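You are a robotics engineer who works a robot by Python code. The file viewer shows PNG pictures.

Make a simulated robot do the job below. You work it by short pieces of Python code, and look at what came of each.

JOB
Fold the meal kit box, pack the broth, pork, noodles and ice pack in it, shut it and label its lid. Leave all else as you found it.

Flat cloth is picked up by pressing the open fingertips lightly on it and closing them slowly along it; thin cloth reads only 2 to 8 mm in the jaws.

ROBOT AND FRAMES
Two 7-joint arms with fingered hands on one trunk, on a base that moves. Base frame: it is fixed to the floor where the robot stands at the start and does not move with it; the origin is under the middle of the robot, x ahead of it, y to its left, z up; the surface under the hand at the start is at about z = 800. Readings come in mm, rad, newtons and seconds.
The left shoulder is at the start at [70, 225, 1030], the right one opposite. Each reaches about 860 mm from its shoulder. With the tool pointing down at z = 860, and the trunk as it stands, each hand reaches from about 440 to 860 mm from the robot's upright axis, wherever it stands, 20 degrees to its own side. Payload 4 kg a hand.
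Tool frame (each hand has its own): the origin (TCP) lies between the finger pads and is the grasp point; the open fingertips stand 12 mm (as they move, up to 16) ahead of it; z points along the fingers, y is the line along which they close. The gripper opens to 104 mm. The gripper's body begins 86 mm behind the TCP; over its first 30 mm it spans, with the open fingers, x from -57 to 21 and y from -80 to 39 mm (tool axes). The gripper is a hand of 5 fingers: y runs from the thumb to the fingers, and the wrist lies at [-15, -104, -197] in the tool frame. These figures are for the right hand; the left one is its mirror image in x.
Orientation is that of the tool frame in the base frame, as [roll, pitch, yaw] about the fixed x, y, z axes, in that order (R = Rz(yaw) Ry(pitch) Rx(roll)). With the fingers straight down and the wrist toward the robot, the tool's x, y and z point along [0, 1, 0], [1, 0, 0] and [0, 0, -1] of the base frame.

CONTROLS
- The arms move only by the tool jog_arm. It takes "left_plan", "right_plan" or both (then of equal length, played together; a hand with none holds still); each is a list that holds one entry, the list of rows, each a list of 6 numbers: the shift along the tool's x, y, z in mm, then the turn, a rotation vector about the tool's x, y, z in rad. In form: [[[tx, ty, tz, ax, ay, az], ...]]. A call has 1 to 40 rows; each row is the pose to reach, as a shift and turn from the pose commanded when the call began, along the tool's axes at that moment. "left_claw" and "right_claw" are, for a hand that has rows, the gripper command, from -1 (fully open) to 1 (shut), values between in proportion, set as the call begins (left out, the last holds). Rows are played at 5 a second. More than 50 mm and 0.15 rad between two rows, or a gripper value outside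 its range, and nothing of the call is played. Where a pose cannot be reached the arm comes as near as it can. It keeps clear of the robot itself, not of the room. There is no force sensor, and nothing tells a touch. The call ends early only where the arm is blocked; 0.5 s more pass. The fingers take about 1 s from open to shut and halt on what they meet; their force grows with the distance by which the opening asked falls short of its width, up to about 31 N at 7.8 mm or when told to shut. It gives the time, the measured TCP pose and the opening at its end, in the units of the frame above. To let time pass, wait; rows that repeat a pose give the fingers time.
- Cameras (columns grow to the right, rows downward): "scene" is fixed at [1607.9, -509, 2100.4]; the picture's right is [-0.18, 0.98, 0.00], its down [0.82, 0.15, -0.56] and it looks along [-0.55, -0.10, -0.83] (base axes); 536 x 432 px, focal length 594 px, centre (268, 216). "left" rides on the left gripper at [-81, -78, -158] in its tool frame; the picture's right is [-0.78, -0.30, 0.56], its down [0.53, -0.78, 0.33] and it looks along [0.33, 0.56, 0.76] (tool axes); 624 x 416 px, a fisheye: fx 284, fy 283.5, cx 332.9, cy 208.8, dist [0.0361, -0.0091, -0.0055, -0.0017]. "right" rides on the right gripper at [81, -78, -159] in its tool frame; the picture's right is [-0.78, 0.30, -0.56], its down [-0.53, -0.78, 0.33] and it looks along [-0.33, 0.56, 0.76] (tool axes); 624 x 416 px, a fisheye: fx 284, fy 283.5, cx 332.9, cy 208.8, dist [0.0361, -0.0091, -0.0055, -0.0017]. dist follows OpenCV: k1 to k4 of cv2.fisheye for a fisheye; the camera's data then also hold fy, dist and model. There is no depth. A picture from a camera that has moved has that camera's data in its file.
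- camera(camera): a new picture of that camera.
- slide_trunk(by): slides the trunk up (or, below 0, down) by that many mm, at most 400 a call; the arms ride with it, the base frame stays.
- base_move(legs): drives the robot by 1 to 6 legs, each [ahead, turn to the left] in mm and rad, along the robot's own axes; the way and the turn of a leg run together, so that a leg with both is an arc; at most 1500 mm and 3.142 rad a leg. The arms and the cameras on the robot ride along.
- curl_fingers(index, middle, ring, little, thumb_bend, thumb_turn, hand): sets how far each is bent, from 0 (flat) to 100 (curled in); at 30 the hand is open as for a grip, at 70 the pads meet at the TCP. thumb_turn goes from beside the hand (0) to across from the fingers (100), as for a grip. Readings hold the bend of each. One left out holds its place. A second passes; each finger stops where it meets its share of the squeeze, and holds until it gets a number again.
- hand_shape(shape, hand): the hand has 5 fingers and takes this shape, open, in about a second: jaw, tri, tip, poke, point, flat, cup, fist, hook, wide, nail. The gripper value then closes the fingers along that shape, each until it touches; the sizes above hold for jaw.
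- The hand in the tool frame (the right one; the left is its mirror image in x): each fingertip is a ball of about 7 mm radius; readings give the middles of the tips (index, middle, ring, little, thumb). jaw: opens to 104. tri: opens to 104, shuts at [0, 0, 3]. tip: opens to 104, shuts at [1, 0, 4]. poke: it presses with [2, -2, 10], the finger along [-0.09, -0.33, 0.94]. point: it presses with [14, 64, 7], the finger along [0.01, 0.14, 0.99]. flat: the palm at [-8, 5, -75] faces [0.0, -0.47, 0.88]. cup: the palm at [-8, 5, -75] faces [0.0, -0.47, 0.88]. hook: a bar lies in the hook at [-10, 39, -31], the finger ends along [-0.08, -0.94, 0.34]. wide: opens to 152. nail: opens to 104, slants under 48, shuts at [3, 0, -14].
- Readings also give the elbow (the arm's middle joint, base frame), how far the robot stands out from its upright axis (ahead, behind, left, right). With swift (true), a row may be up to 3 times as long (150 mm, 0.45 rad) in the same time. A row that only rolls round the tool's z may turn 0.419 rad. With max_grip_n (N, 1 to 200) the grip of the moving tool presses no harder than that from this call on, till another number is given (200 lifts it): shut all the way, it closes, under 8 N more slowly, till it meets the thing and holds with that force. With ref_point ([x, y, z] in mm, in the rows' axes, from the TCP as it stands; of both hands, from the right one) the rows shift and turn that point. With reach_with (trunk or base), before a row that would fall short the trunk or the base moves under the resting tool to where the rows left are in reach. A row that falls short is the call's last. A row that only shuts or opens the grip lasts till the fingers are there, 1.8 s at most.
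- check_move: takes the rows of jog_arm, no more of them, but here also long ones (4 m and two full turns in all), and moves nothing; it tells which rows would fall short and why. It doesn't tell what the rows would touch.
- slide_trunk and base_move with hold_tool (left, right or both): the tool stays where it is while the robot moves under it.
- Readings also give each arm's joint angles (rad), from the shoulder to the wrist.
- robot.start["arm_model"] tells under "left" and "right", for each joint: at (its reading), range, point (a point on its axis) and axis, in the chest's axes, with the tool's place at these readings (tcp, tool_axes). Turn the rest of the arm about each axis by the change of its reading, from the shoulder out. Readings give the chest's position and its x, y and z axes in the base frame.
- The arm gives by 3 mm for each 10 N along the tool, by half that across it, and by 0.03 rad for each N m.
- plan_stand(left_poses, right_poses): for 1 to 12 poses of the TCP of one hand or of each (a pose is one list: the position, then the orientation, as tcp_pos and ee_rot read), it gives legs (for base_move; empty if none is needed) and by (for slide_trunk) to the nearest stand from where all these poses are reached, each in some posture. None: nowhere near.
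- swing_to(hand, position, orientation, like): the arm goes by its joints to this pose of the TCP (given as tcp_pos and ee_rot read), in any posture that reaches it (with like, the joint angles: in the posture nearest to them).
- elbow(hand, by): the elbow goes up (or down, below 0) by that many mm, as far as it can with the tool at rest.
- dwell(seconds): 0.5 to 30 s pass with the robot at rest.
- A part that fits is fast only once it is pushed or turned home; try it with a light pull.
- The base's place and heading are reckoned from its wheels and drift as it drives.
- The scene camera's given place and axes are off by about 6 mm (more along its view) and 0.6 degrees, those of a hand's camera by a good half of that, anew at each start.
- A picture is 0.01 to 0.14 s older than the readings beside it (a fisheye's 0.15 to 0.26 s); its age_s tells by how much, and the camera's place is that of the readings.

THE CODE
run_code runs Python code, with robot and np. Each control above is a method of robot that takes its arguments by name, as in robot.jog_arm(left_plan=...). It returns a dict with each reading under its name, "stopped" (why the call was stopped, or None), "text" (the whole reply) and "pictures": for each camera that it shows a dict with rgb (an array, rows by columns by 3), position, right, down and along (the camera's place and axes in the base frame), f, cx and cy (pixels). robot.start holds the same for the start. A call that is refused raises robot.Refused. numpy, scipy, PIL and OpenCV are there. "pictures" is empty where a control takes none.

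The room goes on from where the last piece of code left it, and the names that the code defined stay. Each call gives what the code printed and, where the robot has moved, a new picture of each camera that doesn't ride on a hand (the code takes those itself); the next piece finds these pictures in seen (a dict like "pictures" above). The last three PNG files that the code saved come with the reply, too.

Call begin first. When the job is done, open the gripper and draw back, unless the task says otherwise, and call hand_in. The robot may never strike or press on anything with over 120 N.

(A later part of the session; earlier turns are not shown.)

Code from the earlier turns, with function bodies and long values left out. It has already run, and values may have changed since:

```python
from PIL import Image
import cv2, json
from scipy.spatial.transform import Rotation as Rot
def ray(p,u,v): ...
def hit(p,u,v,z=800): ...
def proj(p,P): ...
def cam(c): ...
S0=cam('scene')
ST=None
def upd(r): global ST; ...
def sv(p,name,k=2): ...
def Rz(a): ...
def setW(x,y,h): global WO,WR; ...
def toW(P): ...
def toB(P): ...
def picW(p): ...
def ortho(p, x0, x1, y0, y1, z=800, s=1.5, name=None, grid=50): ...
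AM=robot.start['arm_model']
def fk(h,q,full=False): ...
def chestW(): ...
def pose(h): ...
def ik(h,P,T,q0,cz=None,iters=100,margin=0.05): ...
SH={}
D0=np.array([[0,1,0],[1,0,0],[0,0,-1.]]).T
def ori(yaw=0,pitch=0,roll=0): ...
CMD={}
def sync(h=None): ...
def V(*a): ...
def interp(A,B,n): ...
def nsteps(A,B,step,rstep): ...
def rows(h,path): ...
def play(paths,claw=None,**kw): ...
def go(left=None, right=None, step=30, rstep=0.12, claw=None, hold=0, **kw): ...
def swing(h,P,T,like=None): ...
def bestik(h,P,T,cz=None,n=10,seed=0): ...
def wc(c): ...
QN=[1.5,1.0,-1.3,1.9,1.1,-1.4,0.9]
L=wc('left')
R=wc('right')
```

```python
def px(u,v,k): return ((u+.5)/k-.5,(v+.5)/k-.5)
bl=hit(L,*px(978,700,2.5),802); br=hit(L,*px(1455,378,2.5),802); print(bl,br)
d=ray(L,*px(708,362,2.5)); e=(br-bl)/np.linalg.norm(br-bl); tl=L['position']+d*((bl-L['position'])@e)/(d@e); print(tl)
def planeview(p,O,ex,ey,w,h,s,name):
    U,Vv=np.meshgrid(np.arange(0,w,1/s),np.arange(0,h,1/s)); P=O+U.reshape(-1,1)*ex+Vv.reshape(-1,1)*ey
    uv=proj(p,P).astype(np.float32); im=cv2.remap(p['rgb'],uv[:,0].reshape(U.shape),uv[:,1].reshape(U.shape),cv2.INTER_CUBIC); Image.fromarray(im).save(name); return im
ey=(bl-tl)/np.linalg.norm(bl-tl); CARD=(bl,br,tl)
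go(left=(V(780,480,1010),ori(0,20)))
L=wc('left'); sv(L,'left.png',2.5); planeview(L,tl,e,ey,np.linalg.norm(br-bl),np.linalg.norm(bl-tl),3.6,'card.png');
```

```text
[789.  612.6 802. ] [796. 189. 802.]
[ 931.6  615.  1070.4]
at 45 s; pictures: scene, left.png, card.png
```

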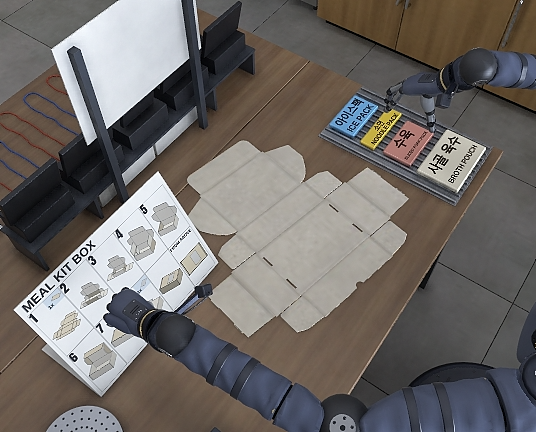

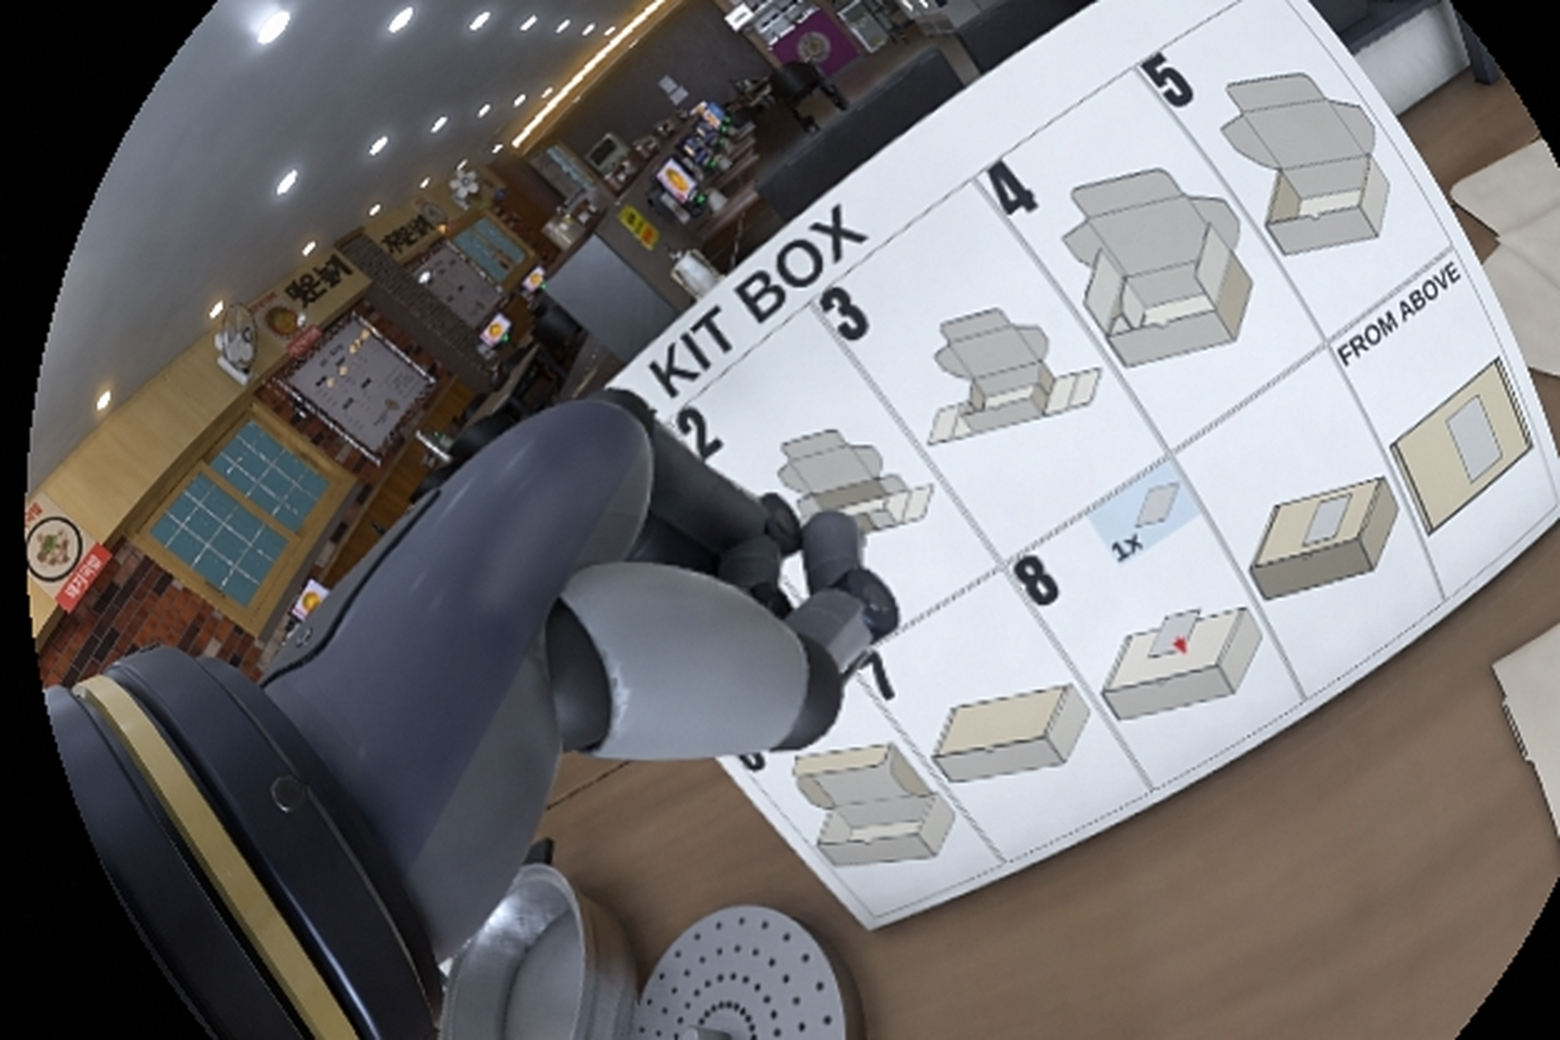

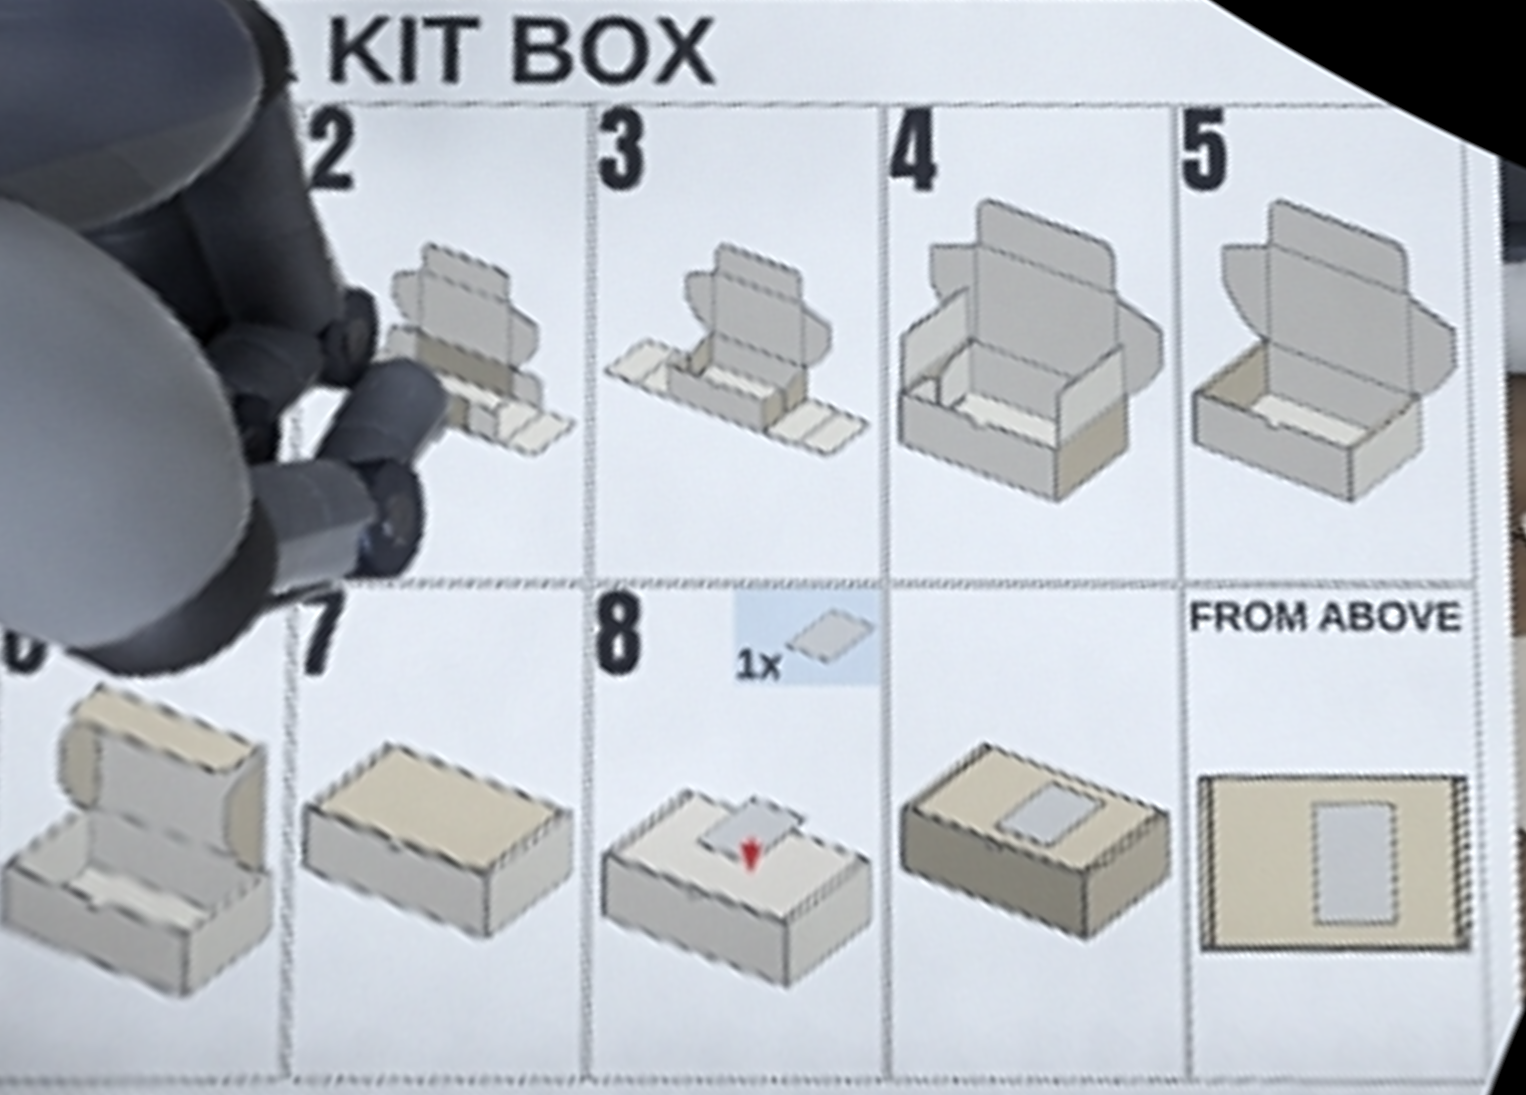

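```python
go(left=[(V(640,400,1050),ori(0,0)),(V(640,200,1030),ori(0,-10))])
L=wc('left'); sv(L,'left.png',2.5)
ortho(L,400,1100,-330,350,z=803,s=2.2,name='o.png');
La=L
```

```text
at 48 s; pictures: scene, left.png, o.png
```

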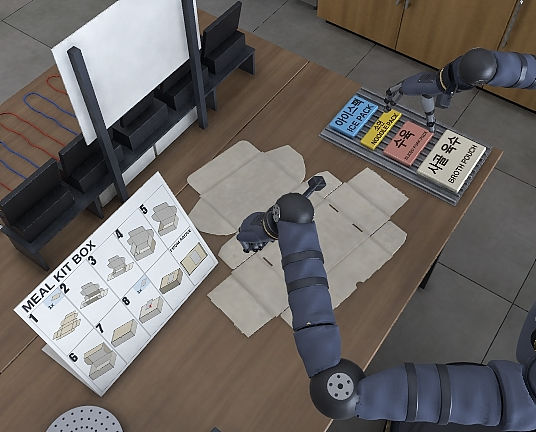

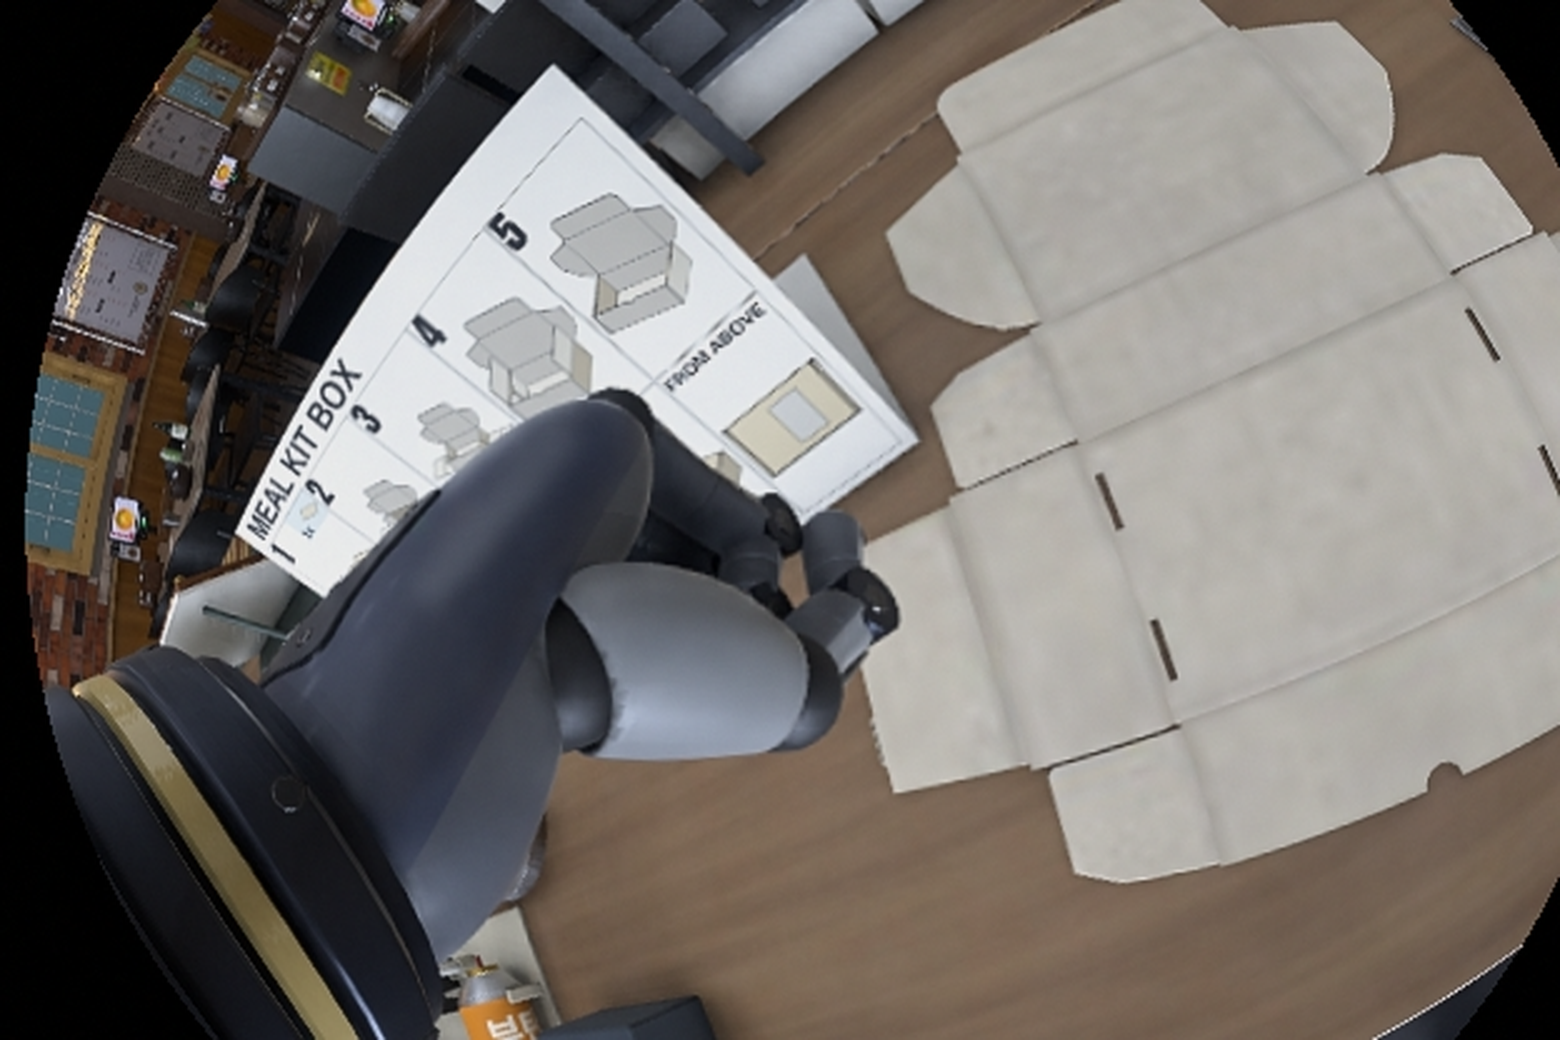

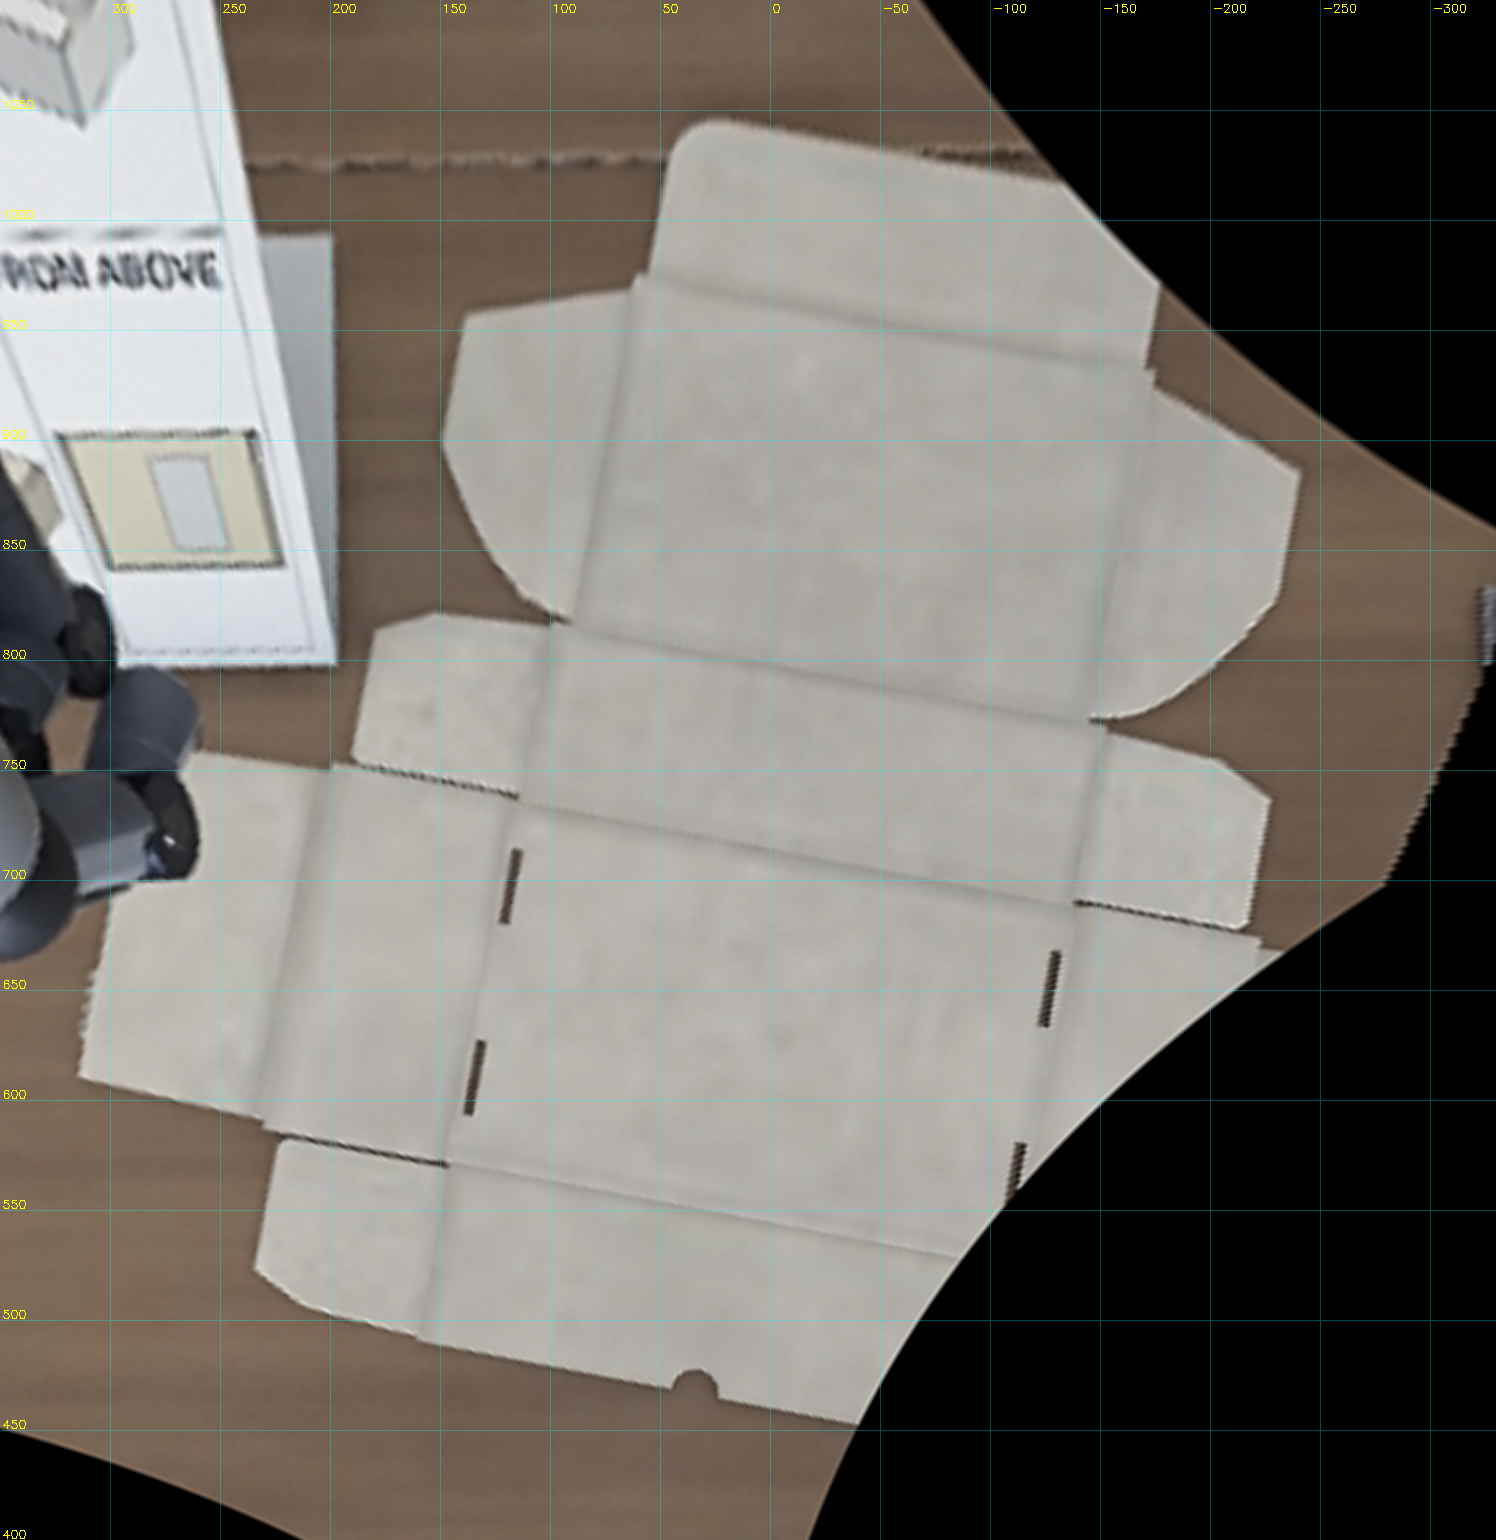

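```python
SL=np.array([[697,118,803],[610,134,803],[650,-127,803],[564,-111,803.]])
def blob(p,P,half=26,s=3):
    im=ortho(p,P[0]-half,P[0]+half,P[1]-half,P[1]+half,z=P[2],s=s,grid=0).astype(float).mean(2)
    if im.min()<3 or np.median(im)<120: return None
    bg=np.median(im); m=(im<bg*0.75).astype(np.uint8)
    n,lab,st,ce=cv2.connectedComponentsWithStats(m)
    best=None
    for i in range(1,n):
        x,y,w,h,a=st[i]
        if x>0 and y>0 and x+w<im.shape[1] and y+h<im.shape[0] and 24*s<h<42*s and w<20*s:
            mm=cv2.dilate((lab==i).astype(np.uint8),np.ones((5,5)))*np.clip(bg*0.9-im,0,None)
            yy,xx=np.mgrid[:im.shape[0],:im.shape[1]]
            cy=(mm*yy).sum()/mm.sum(); cx=(mm*xx).sum()/mm.sum()
            best=proj(p,V(P[0]+half-cy/s,P[1]+half-cx/s,P[2]))[0]
    return best
OBS=[]
def shot(h):
    p=wc(h); p['tool']=pose(h); p['cam']=h
    f=[blob(p,P) for P in SL]; OBS.append((p,f)); print(h,[None if a is None else np.round(a,1).tolist() for a in f])
shot('left')
upd(robot.hand_shape(shape='fist',hand='right'))
shot('right')
for P,T in [(V(560,150,1050),ori(0,0)),(V(520,120,950),ori(10,0)),(V(600,200,930),ori(-30,0)),(V(680,250,980),ori(-60,0)),(V(560,60,1000),ori(25,-10)),(V(560,200,900),ori(-20,20,0)),(V(560,300,1050),ori(0,0))]:
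    go(left=(P,T)); shot('left')
for P,T in [(V(560,-150,1050),ori(0,0)),(V(520,-120,950),ori(-10,0)),(V(600,-200,930),ori(30,0)),(V(680,-250,980),ori(60,0)),(V(560,-60,1000),ori(-25,-10)),(V(560,-200,900),ori(20,20,0)),(V(560,-300,1050),ori(0,0))]:
    go(right=(P,T)); shot('right')
sv(OBS[-2][0],'right.png',2.5); sv(OBS[7][0],'left.png',2.5)
```

```text
left [[443.2, 199.9], [465.1, 259.5], [592.6, 133.2], None]
right [[100.3, 109.6], [62.6, 138.1], [186.9, 201.8], [150.9, 238.9]]
left [[410.8, 205.6], [426.1, 256.3], [551.6, 141.9], [580.4, 190.7]]
left [[373.9, 159.1], [378.5, 217.0], [549.9, 104.6], [578.3, 165.9]]
left [[374.9, 183.6], [426.1, 225.2], [485.0, 49.1], [542.3, 69.4]]
left [[408.4, 189.4], [472.3, 194.2], [432.5, 59.1], [482.3, 53.8]]
left [[362.8, 173.2], None, [540.2, 173.6], [539.9, 244.7]]
left [[388.3, 189.9], [419.8, 230.2], [522.1, 76.4], [573.3, 92.2]]
left [[486.9, 153.4], [511.0, 200.8], None, None]
right [[139.8, 121.9], [97.2, 154.4], [246.0, 226.4], [211.4, 268.3]]
right [[140.2, 82.9], [93.4, 125.2], [285.5, 185.7], [256.7, 239.1]]
right [[212.2, 47.7], [154.2, 49.0], [264.2, 197.6], [193.0, 216.8]]
right [[257.8, 67.8], [213.3, 50.5], [226.9, 186.8], [163.7, 168.6]]
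right [[138.6, 141.1], [112.6, 202.8], [301.4, 201.6], [287.9, 259.0]]
right [[170.1, 77.7], [116.7, 77.8], [258.1, 206.3], [198.0, 230.3]]
right err [0.8 3.2 2.4] 0.004
right [[82.3, 80.9], None, [165.7, 174.5], [123.6, 213.3]]
at 76 s; pictures: scene, right.png, left.png
```

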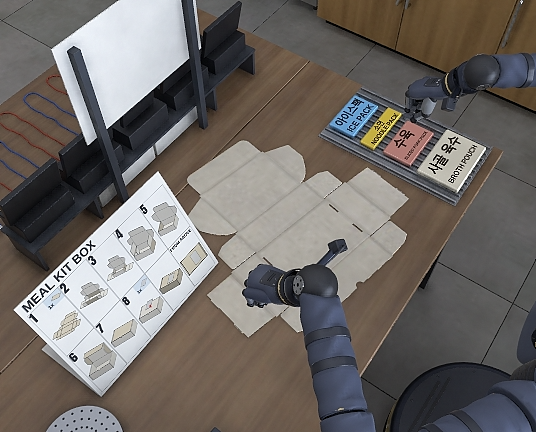

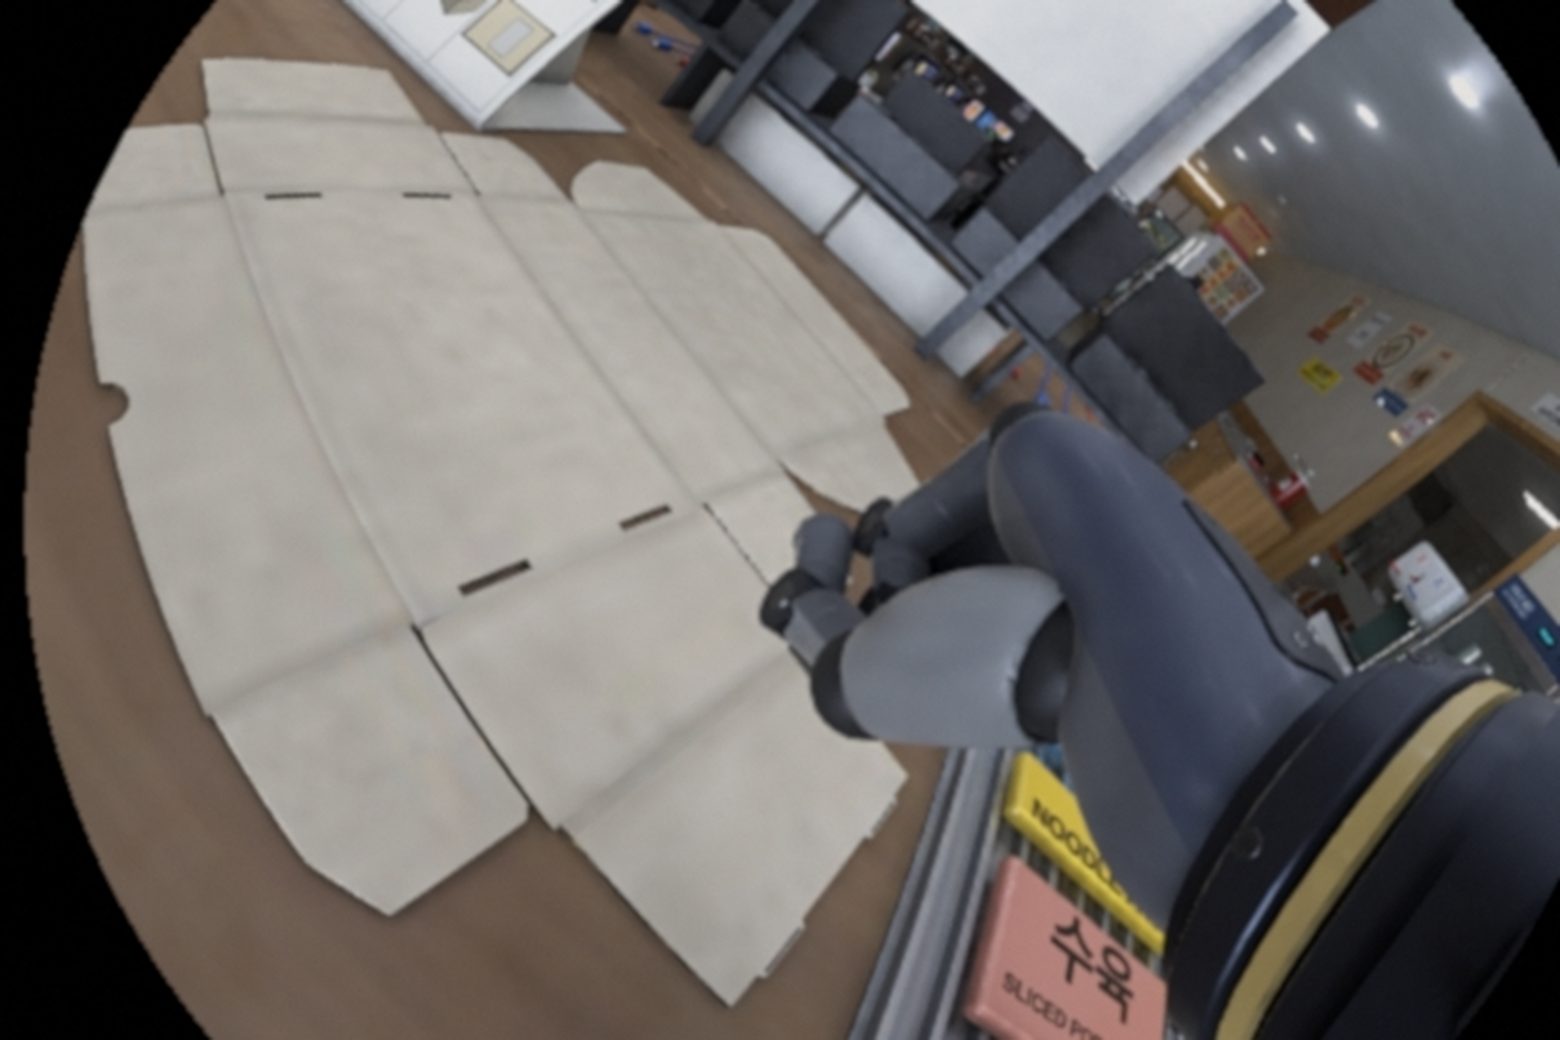

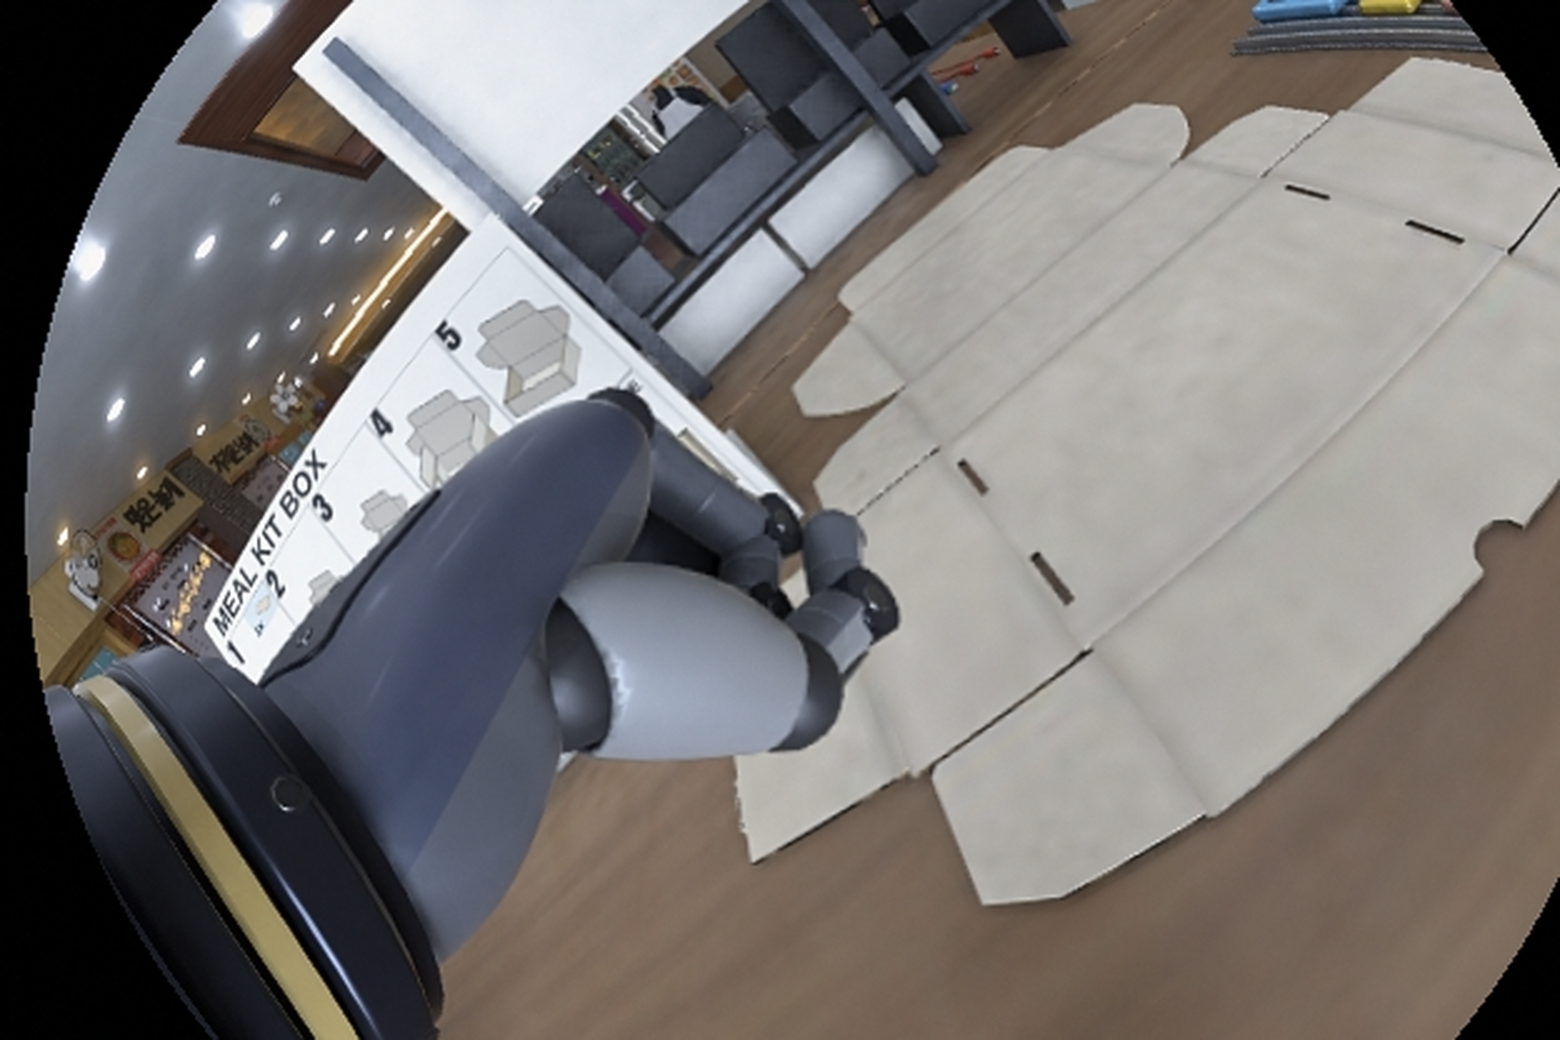

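```python
from scipy.optimize import least_squares
def adj(p,c):
    q=dict(p); M=np.array([p['right'],p['down'],p['along']]).T
    U,_,Vt=np.linalg.svd(M); M=U@Vt
    q['position']=np.array(p['position'])+M@c[:3]
    M2=M@Rot.from_rotvec(c[3:6]).as_matrix(); q['right'],q['down'],q['along']=M2.T
    return q
def res(x,show=False):
    C={'left':x[:6],'right':x[6:12]}; Pn=x[12:].reshape(-1,3); o=[]
    for p,f in OBS:
        q=adj(p,C[p['cam']]); l=[]
        for P,uv in zip(Pn,f):
            if uv is not None: l+=list(proj(q,P)[0]-uv)
        if show: print(p['cam'],np.round(l,1))
        o+=l
    pr=np.r_[x[:3]/3.5,x[3:6]/0.006,x[6:9]/3.5,x[9:12]/0.006]*0.5
    return np.r_[o,pr]
s=least_squares(res,np.r_[np.zeros(12),SL.ravel()],loss='soft_l1',x_scale=np.r_[[1,1,1,.003,.003,.003]*2,[1]*12])
res(s.x,True); CAL={'left':s.x[:6],'right':s.x[6:12]}; SL=s.x[12:].reshape(-1,3)
print(np.round(s.x[:12],4).tolist()); print(SL)
print(np.linalg.norm(SL[0]-SL[1]),np.linalg.norm(SL[0]-SL[2]),np.linalg.norm(SL[1]-SL[3]))
```

```text
left [-0.2  0.1 -0.1 -0.2 -0.7 -1. ]
right [0.7 0.2 0.7 0.2 1.3 0.2 1.5 0.2]
left [-0.9  0.5 -0.9  0.6 -0.8  0.2 -0.9  0.5]
left [ 0.6 -0.4  0.9 -0.1  0.6 -1.4  0.9 -1.3]
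left [-0.   0.3 -0.6  0.1 -0.1  0.4 -0.5  0.2]
left [-0.2 -0.2 -0.1 -0.4  0.2  0.3 -0.1  0.2]
left [ 0.5 -0.4  0.3  0.2 -0.1  0.2]
left [0.3 0.5 0.  0.8 0.7 0.4 0.5 0.5]
left [-0.  -1.5  0.2 -1. ]
right [-1.   0.1 -0.8 -0.1 -0.6 -0.3 -0.9 -0. ]
right [ 0.5 -0.2  0.4 -0.2  0.5 -0.   0.3  0.3]
right [-0.5 -0.3 -0.4 -0.1 -0.7 -0.5 -0.3 -0.5]
right [-0.5 -0.4 -0.8 -0.2 -0.5 -0.5 -0.2  0.1]
right [-0.5  0.8 -0.3  1.   0.1  0.6  0.1  1.1]
right [ 2.1  0.8  2.1  0.2  0.7  0.6  0.7 -0.2]
right [-0.7 -0.7 -0.4 -0.8  0.1 -0.8]
[5.6184, -0.9649, 1.4528, -0.0009, -0.0146, -0.0014, 4.2804, 1.324, -5.932, 0.0013, -0.0034, -0.0047]
[[ 698.   119.   805.9]
 [ 612.3  134.5  805.6]
 [ 654.4 -122.3  804.1]
 [ 568.8 -106.8  803.6]]
87.12527363805125 245.2099008280264 245.24663757461383
at 76 s; pictures: none, as the robot has not moved
```

```python
def wc(c):
    p=picW(cam(c))
    if c in CAL: p=adj(p,CAL[c])
    return p
def picF(p,O,R):
    q=dict(p); q['position']=(np.array(p['position'])-O)@R
    for k in ['right','down','along']: q[k]=np.array(p[k])@R
    return q
def slotframe(SL):
    c=SL.mean(0); d=(SL[0]+SL[1]-SL[2]-SL[3]); return c,np.arctan2(d[1],d[0])-np.pi/2
BO,BY=slotframe(SL); print(BO,np.degrees(BY))
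pl=picF(adj(OBS[0][0],CAL['left']),BO,Rz(BY)); pr=picF(adj(OBS[9][0],CAL['right']),BO,Rz(BY))
ortho(pl,-190,430,-20,320,z=0.5,s=2.5,name='o.png',grid=20); ortho(pr,-190,430,-320,320,z=-0.5,s=2.4,name='o2.png',grid=20);
```

```text
[633.4   6.1 804.8] -10.23268660662331
at 76 s; pictures: o.png, o2.png
```

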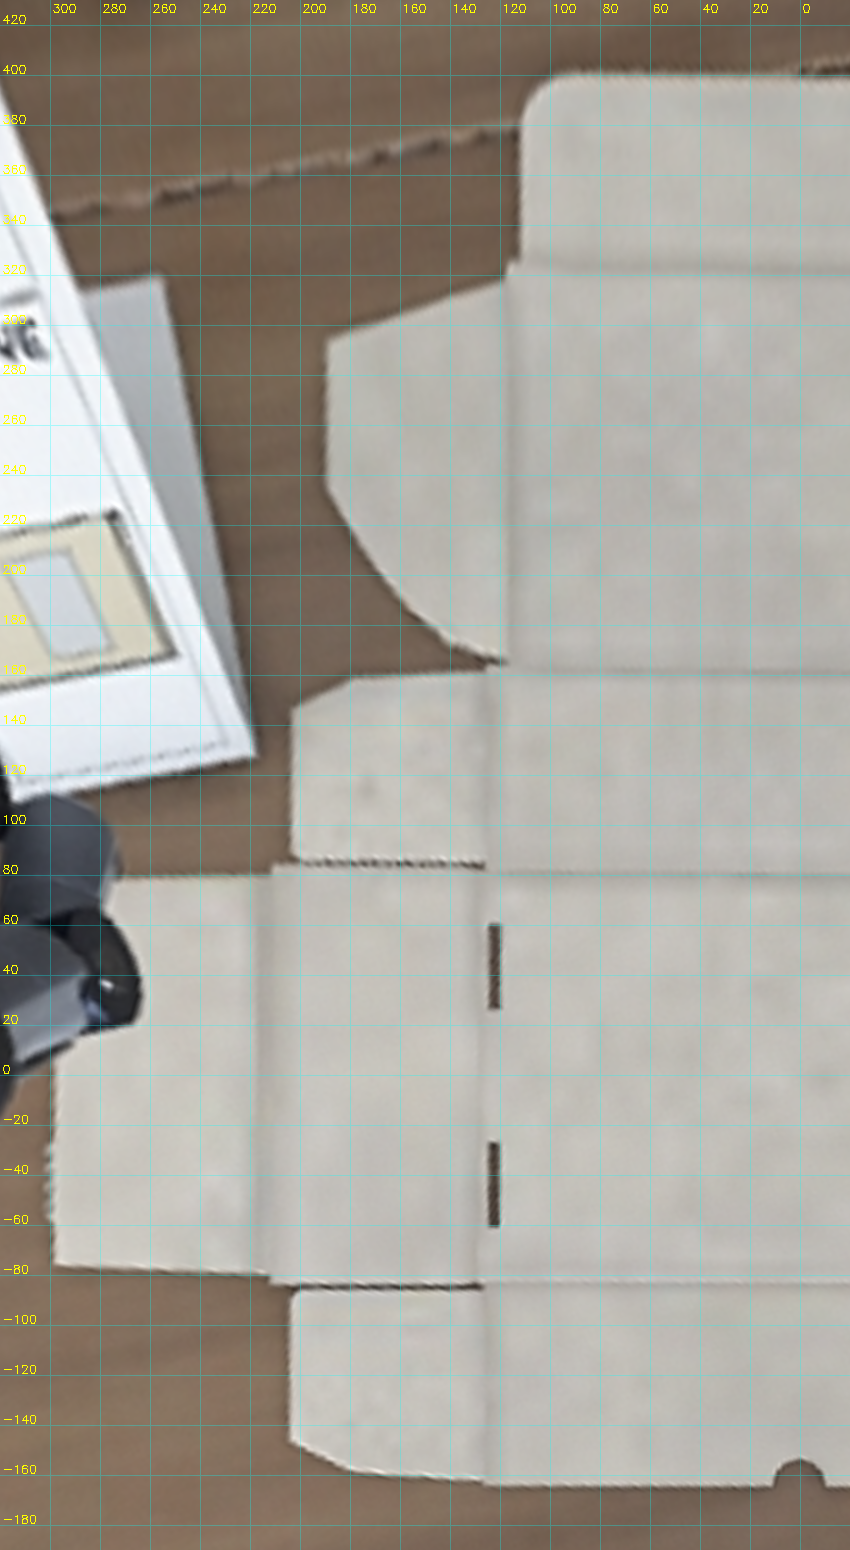

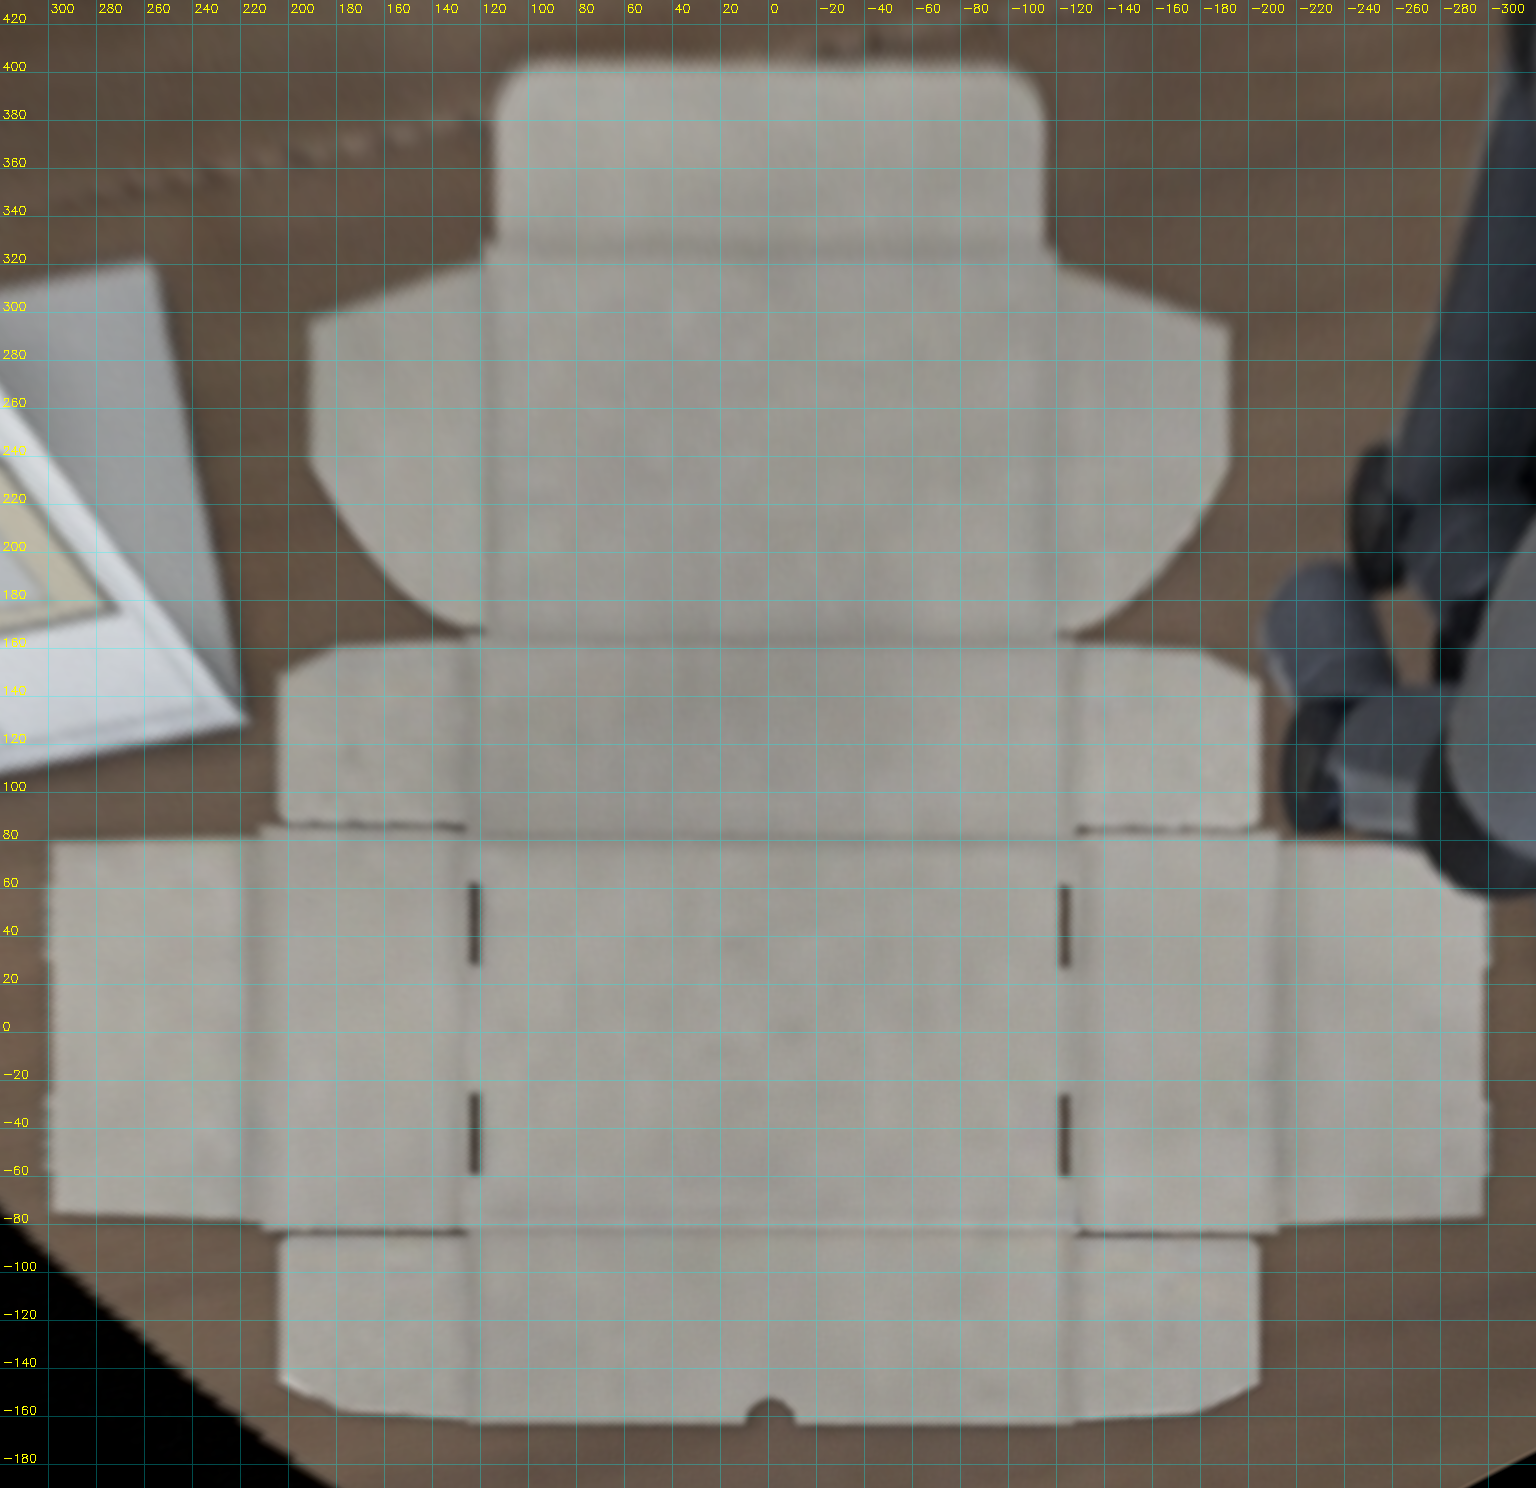

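```python
def B2W(P): return np.array(P,float)@Rz(BY).T+BO
def W2B(P): return (np.array(P,float)-BO)@Rz(BY)
pts=[(SL[2],(1001,624)),(SL[3],(1073,684)),(SL[0],(804,785)),(SL[1],(875,851)),(B2W([77,-299,0]),(1103,501)),(B2W([-77,-299,0]),(1226,596)),(B2W([77,299,0]),(621,886)),(B2W([-77,299,0]),(745,1012)),(B2W([295,-190,0]),(863,434)),(B2W([-146,204,0]),(893,997)),(B2W([-153,0,0]),(1076,849))]
SW=picW(S0)
def rs(c): 
    q=adj(SW,c); return np.r_[np.concatenate([proj(q,P)[0]-px(u,v,3) for P,(u,v) in pts]),c[:3]/40*0.5,c[3:]/0.03*0.5]
s=least_squares(rs,np.zeros(6),x_scale=[1,1,1,.001,.001,.001]); print(np.round(s.x,3).tolist(),np.round(s.fun,1))
SC=adj(SW,s.x); print(SC['position'])
def wc(c):
    p=cam(c)
    if c=='scene':
        q=dict(SC); q['rgb']=p['rgb']; return q
    return adj(picW(p),CAL[c])
# jointed model: name -> (parent, hinge point, hinge axis (positive folds up), outline)
def mir(poly): return [(x,-y) for x,y in poly]
PAN={'base':(None,None,None,[(-82,-129),(-82,129),(82,129),(82,-129)]),
 'F':('base',(-82,0),(0,1),[(-82,-126),(-163,-126),(-163,-10),(-153,0),(-163,10),(-163,126),(-82,126)]),
 'B':('base',(82,0),(0,-1),[(82,-126),(163,-126),(163,126),(82,126)]),
 'lid':('B',(163,0),(0,-1),[(163,-118),(325,-118),(325,118),(163,118)]),
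 'tuck':('lid',(325,0),(0,-1),[(325,-113),(383,-113),(396,-108),(401,-95),(401,95),(396,108),(383,113),(325,113)])}
for sd,g in (('L',1),('R',-1)):
    f=(lambda p:p) if g==1 else mir
    PAN['eF'+sd]=('F',(0,126*g),(g,0),f([(-85,126),(-86,204),(-146,204),(-158,180),(-161,126)]))
    PAN['eB'+sd]=('B',(0,126*g),(g,0),f([(85,126),(86,204),(146,204),(158,180),(161,126)]))
    PAN['w'+sd]=('lid',(0,118*g),(g,0),f([(166,118),(174,143),(198,167),(236,190),(295,190),(319,118)]))
    PAN['S'+sd]=('base',(0,129*g),(g,0),f([(-83,129),(-83,212),(83,212),(83,129)]))
    PAN['T'+sd]=('S'+sd,(0,212*g),(g,0),f([(-80,212),(-80,219),(80,219),(80,212)]))
    PAN['I'+sd]=('T'+sd,(0,219*g),(g,0),f([(-80,219),(-77,299),(77,299),(80,219)]))
ANG={k:0. for k in PAN}
def pT(k,A=None):
    A=A or ANG
    par,hp,ax,_=PAN[k]
    if par is None: return np.eye(3),np.zeros(3)
    R0,t0=pT(par,A); R=Rot.from_rotvec(V(*ax,0)*np.radians(A.get(k,0))).as_matrix(); h=V(*hp,0)
    return R0@R, R0@(h-R@h)+t0
def pp(k,P,A=None):
    R,t=pT(k,A); P=np.array(P,float)
    if P.shape[-1]==2: P=np.concatenate([P,np.zeros(P.shape[:-1]+(1,))],-1)
    return B2W(P@R.T+t)
def overlay(p,name=None,k=2.5,A=None,pts=None,crop=None,draw=True):
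    im=cv2.resize(p['rgb'],None,fx=k,fy=k,interpolation=cv2.INTER_CUBIC)
    if draw:
      for n in PAN:
        o=np.array(PAN[n][3],float); o=np.vstack([np.linspace(o[i],o[(i+1)%len(o)],8) for i in range(len(o))])
        uv=(proj(p,pp(n,o,A))+.5)*k-.5
        if np.abs(uv).max()<5000: cv2.polylines(im,[np.int32(np.round(uv*16))],True,(255,0,0),1,cv2.LINE_AA,4)
    if pts is not None:
        for uv in (proj(p,pts)+.5)*k-.5:
            if np.abs(uv).max()<5000: cv2.circle(im,(int(uv[0]),int(uv[1])),4,(0,255,0),1)
    if crop: im=im[int(crop[1]*k):int(crop[3]*k),int(crop[0]*k):int(crop[2]*k)]
    if name: Image.fromarray(im).save(name)
    return im
q=dict(SC); overlay(q,'o.png',4,crop=(150,100,450,380));
def tips(h):
    P,T=pose(h); return np.array(ST[h+'_fingertips'])@T.T+P
# look at the right hand from the left camera
upd(robot.hand_shape(shape='nail',hand='right'))
go(left=(V(600,200,930),ori(-60,35)),right=(V(640,-30,1000),ori(0,0)),claw={'right':0.3})
print(ST['right_fingertips'],ST['right_grip_width'],ST['right_bend'])
L=wc('left'); overlay(L,'left.png',pts=tips('right'),draw=False); R=wc('right'); overlay(R,'right.png',pts=tips('right'),draw=False);
```

```text
[-17.54, -36.151, -4.118, 0.01, 0.02, 0.023] [ 0.2  0.5 -0.1  0.1  0.2 -0.3  0.3 -0.2 -0.1  0.1  1.   0.2 -0.1 -0.1  0.3  0.7 -0.4 -0.   0.  -0.1 -1.2 -0.7 -0.2 -0.5 -0.1  0.2  0.3  0.4]
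[ 243.8  737.7 2124. ]
[[2.1, 25.2, -14.0], [-8.7, -3.6, -46.8], [-24.7, -6.8, -55.4], [-35.9, -8.2, -61.9], [1.9, -25.3, -14.6]] 37.0 [67.0, 93.0, 95.0, 96.0, 46.0, 100.0]
at 79 s; pictures: scene, o.png, left.png, right.png
```

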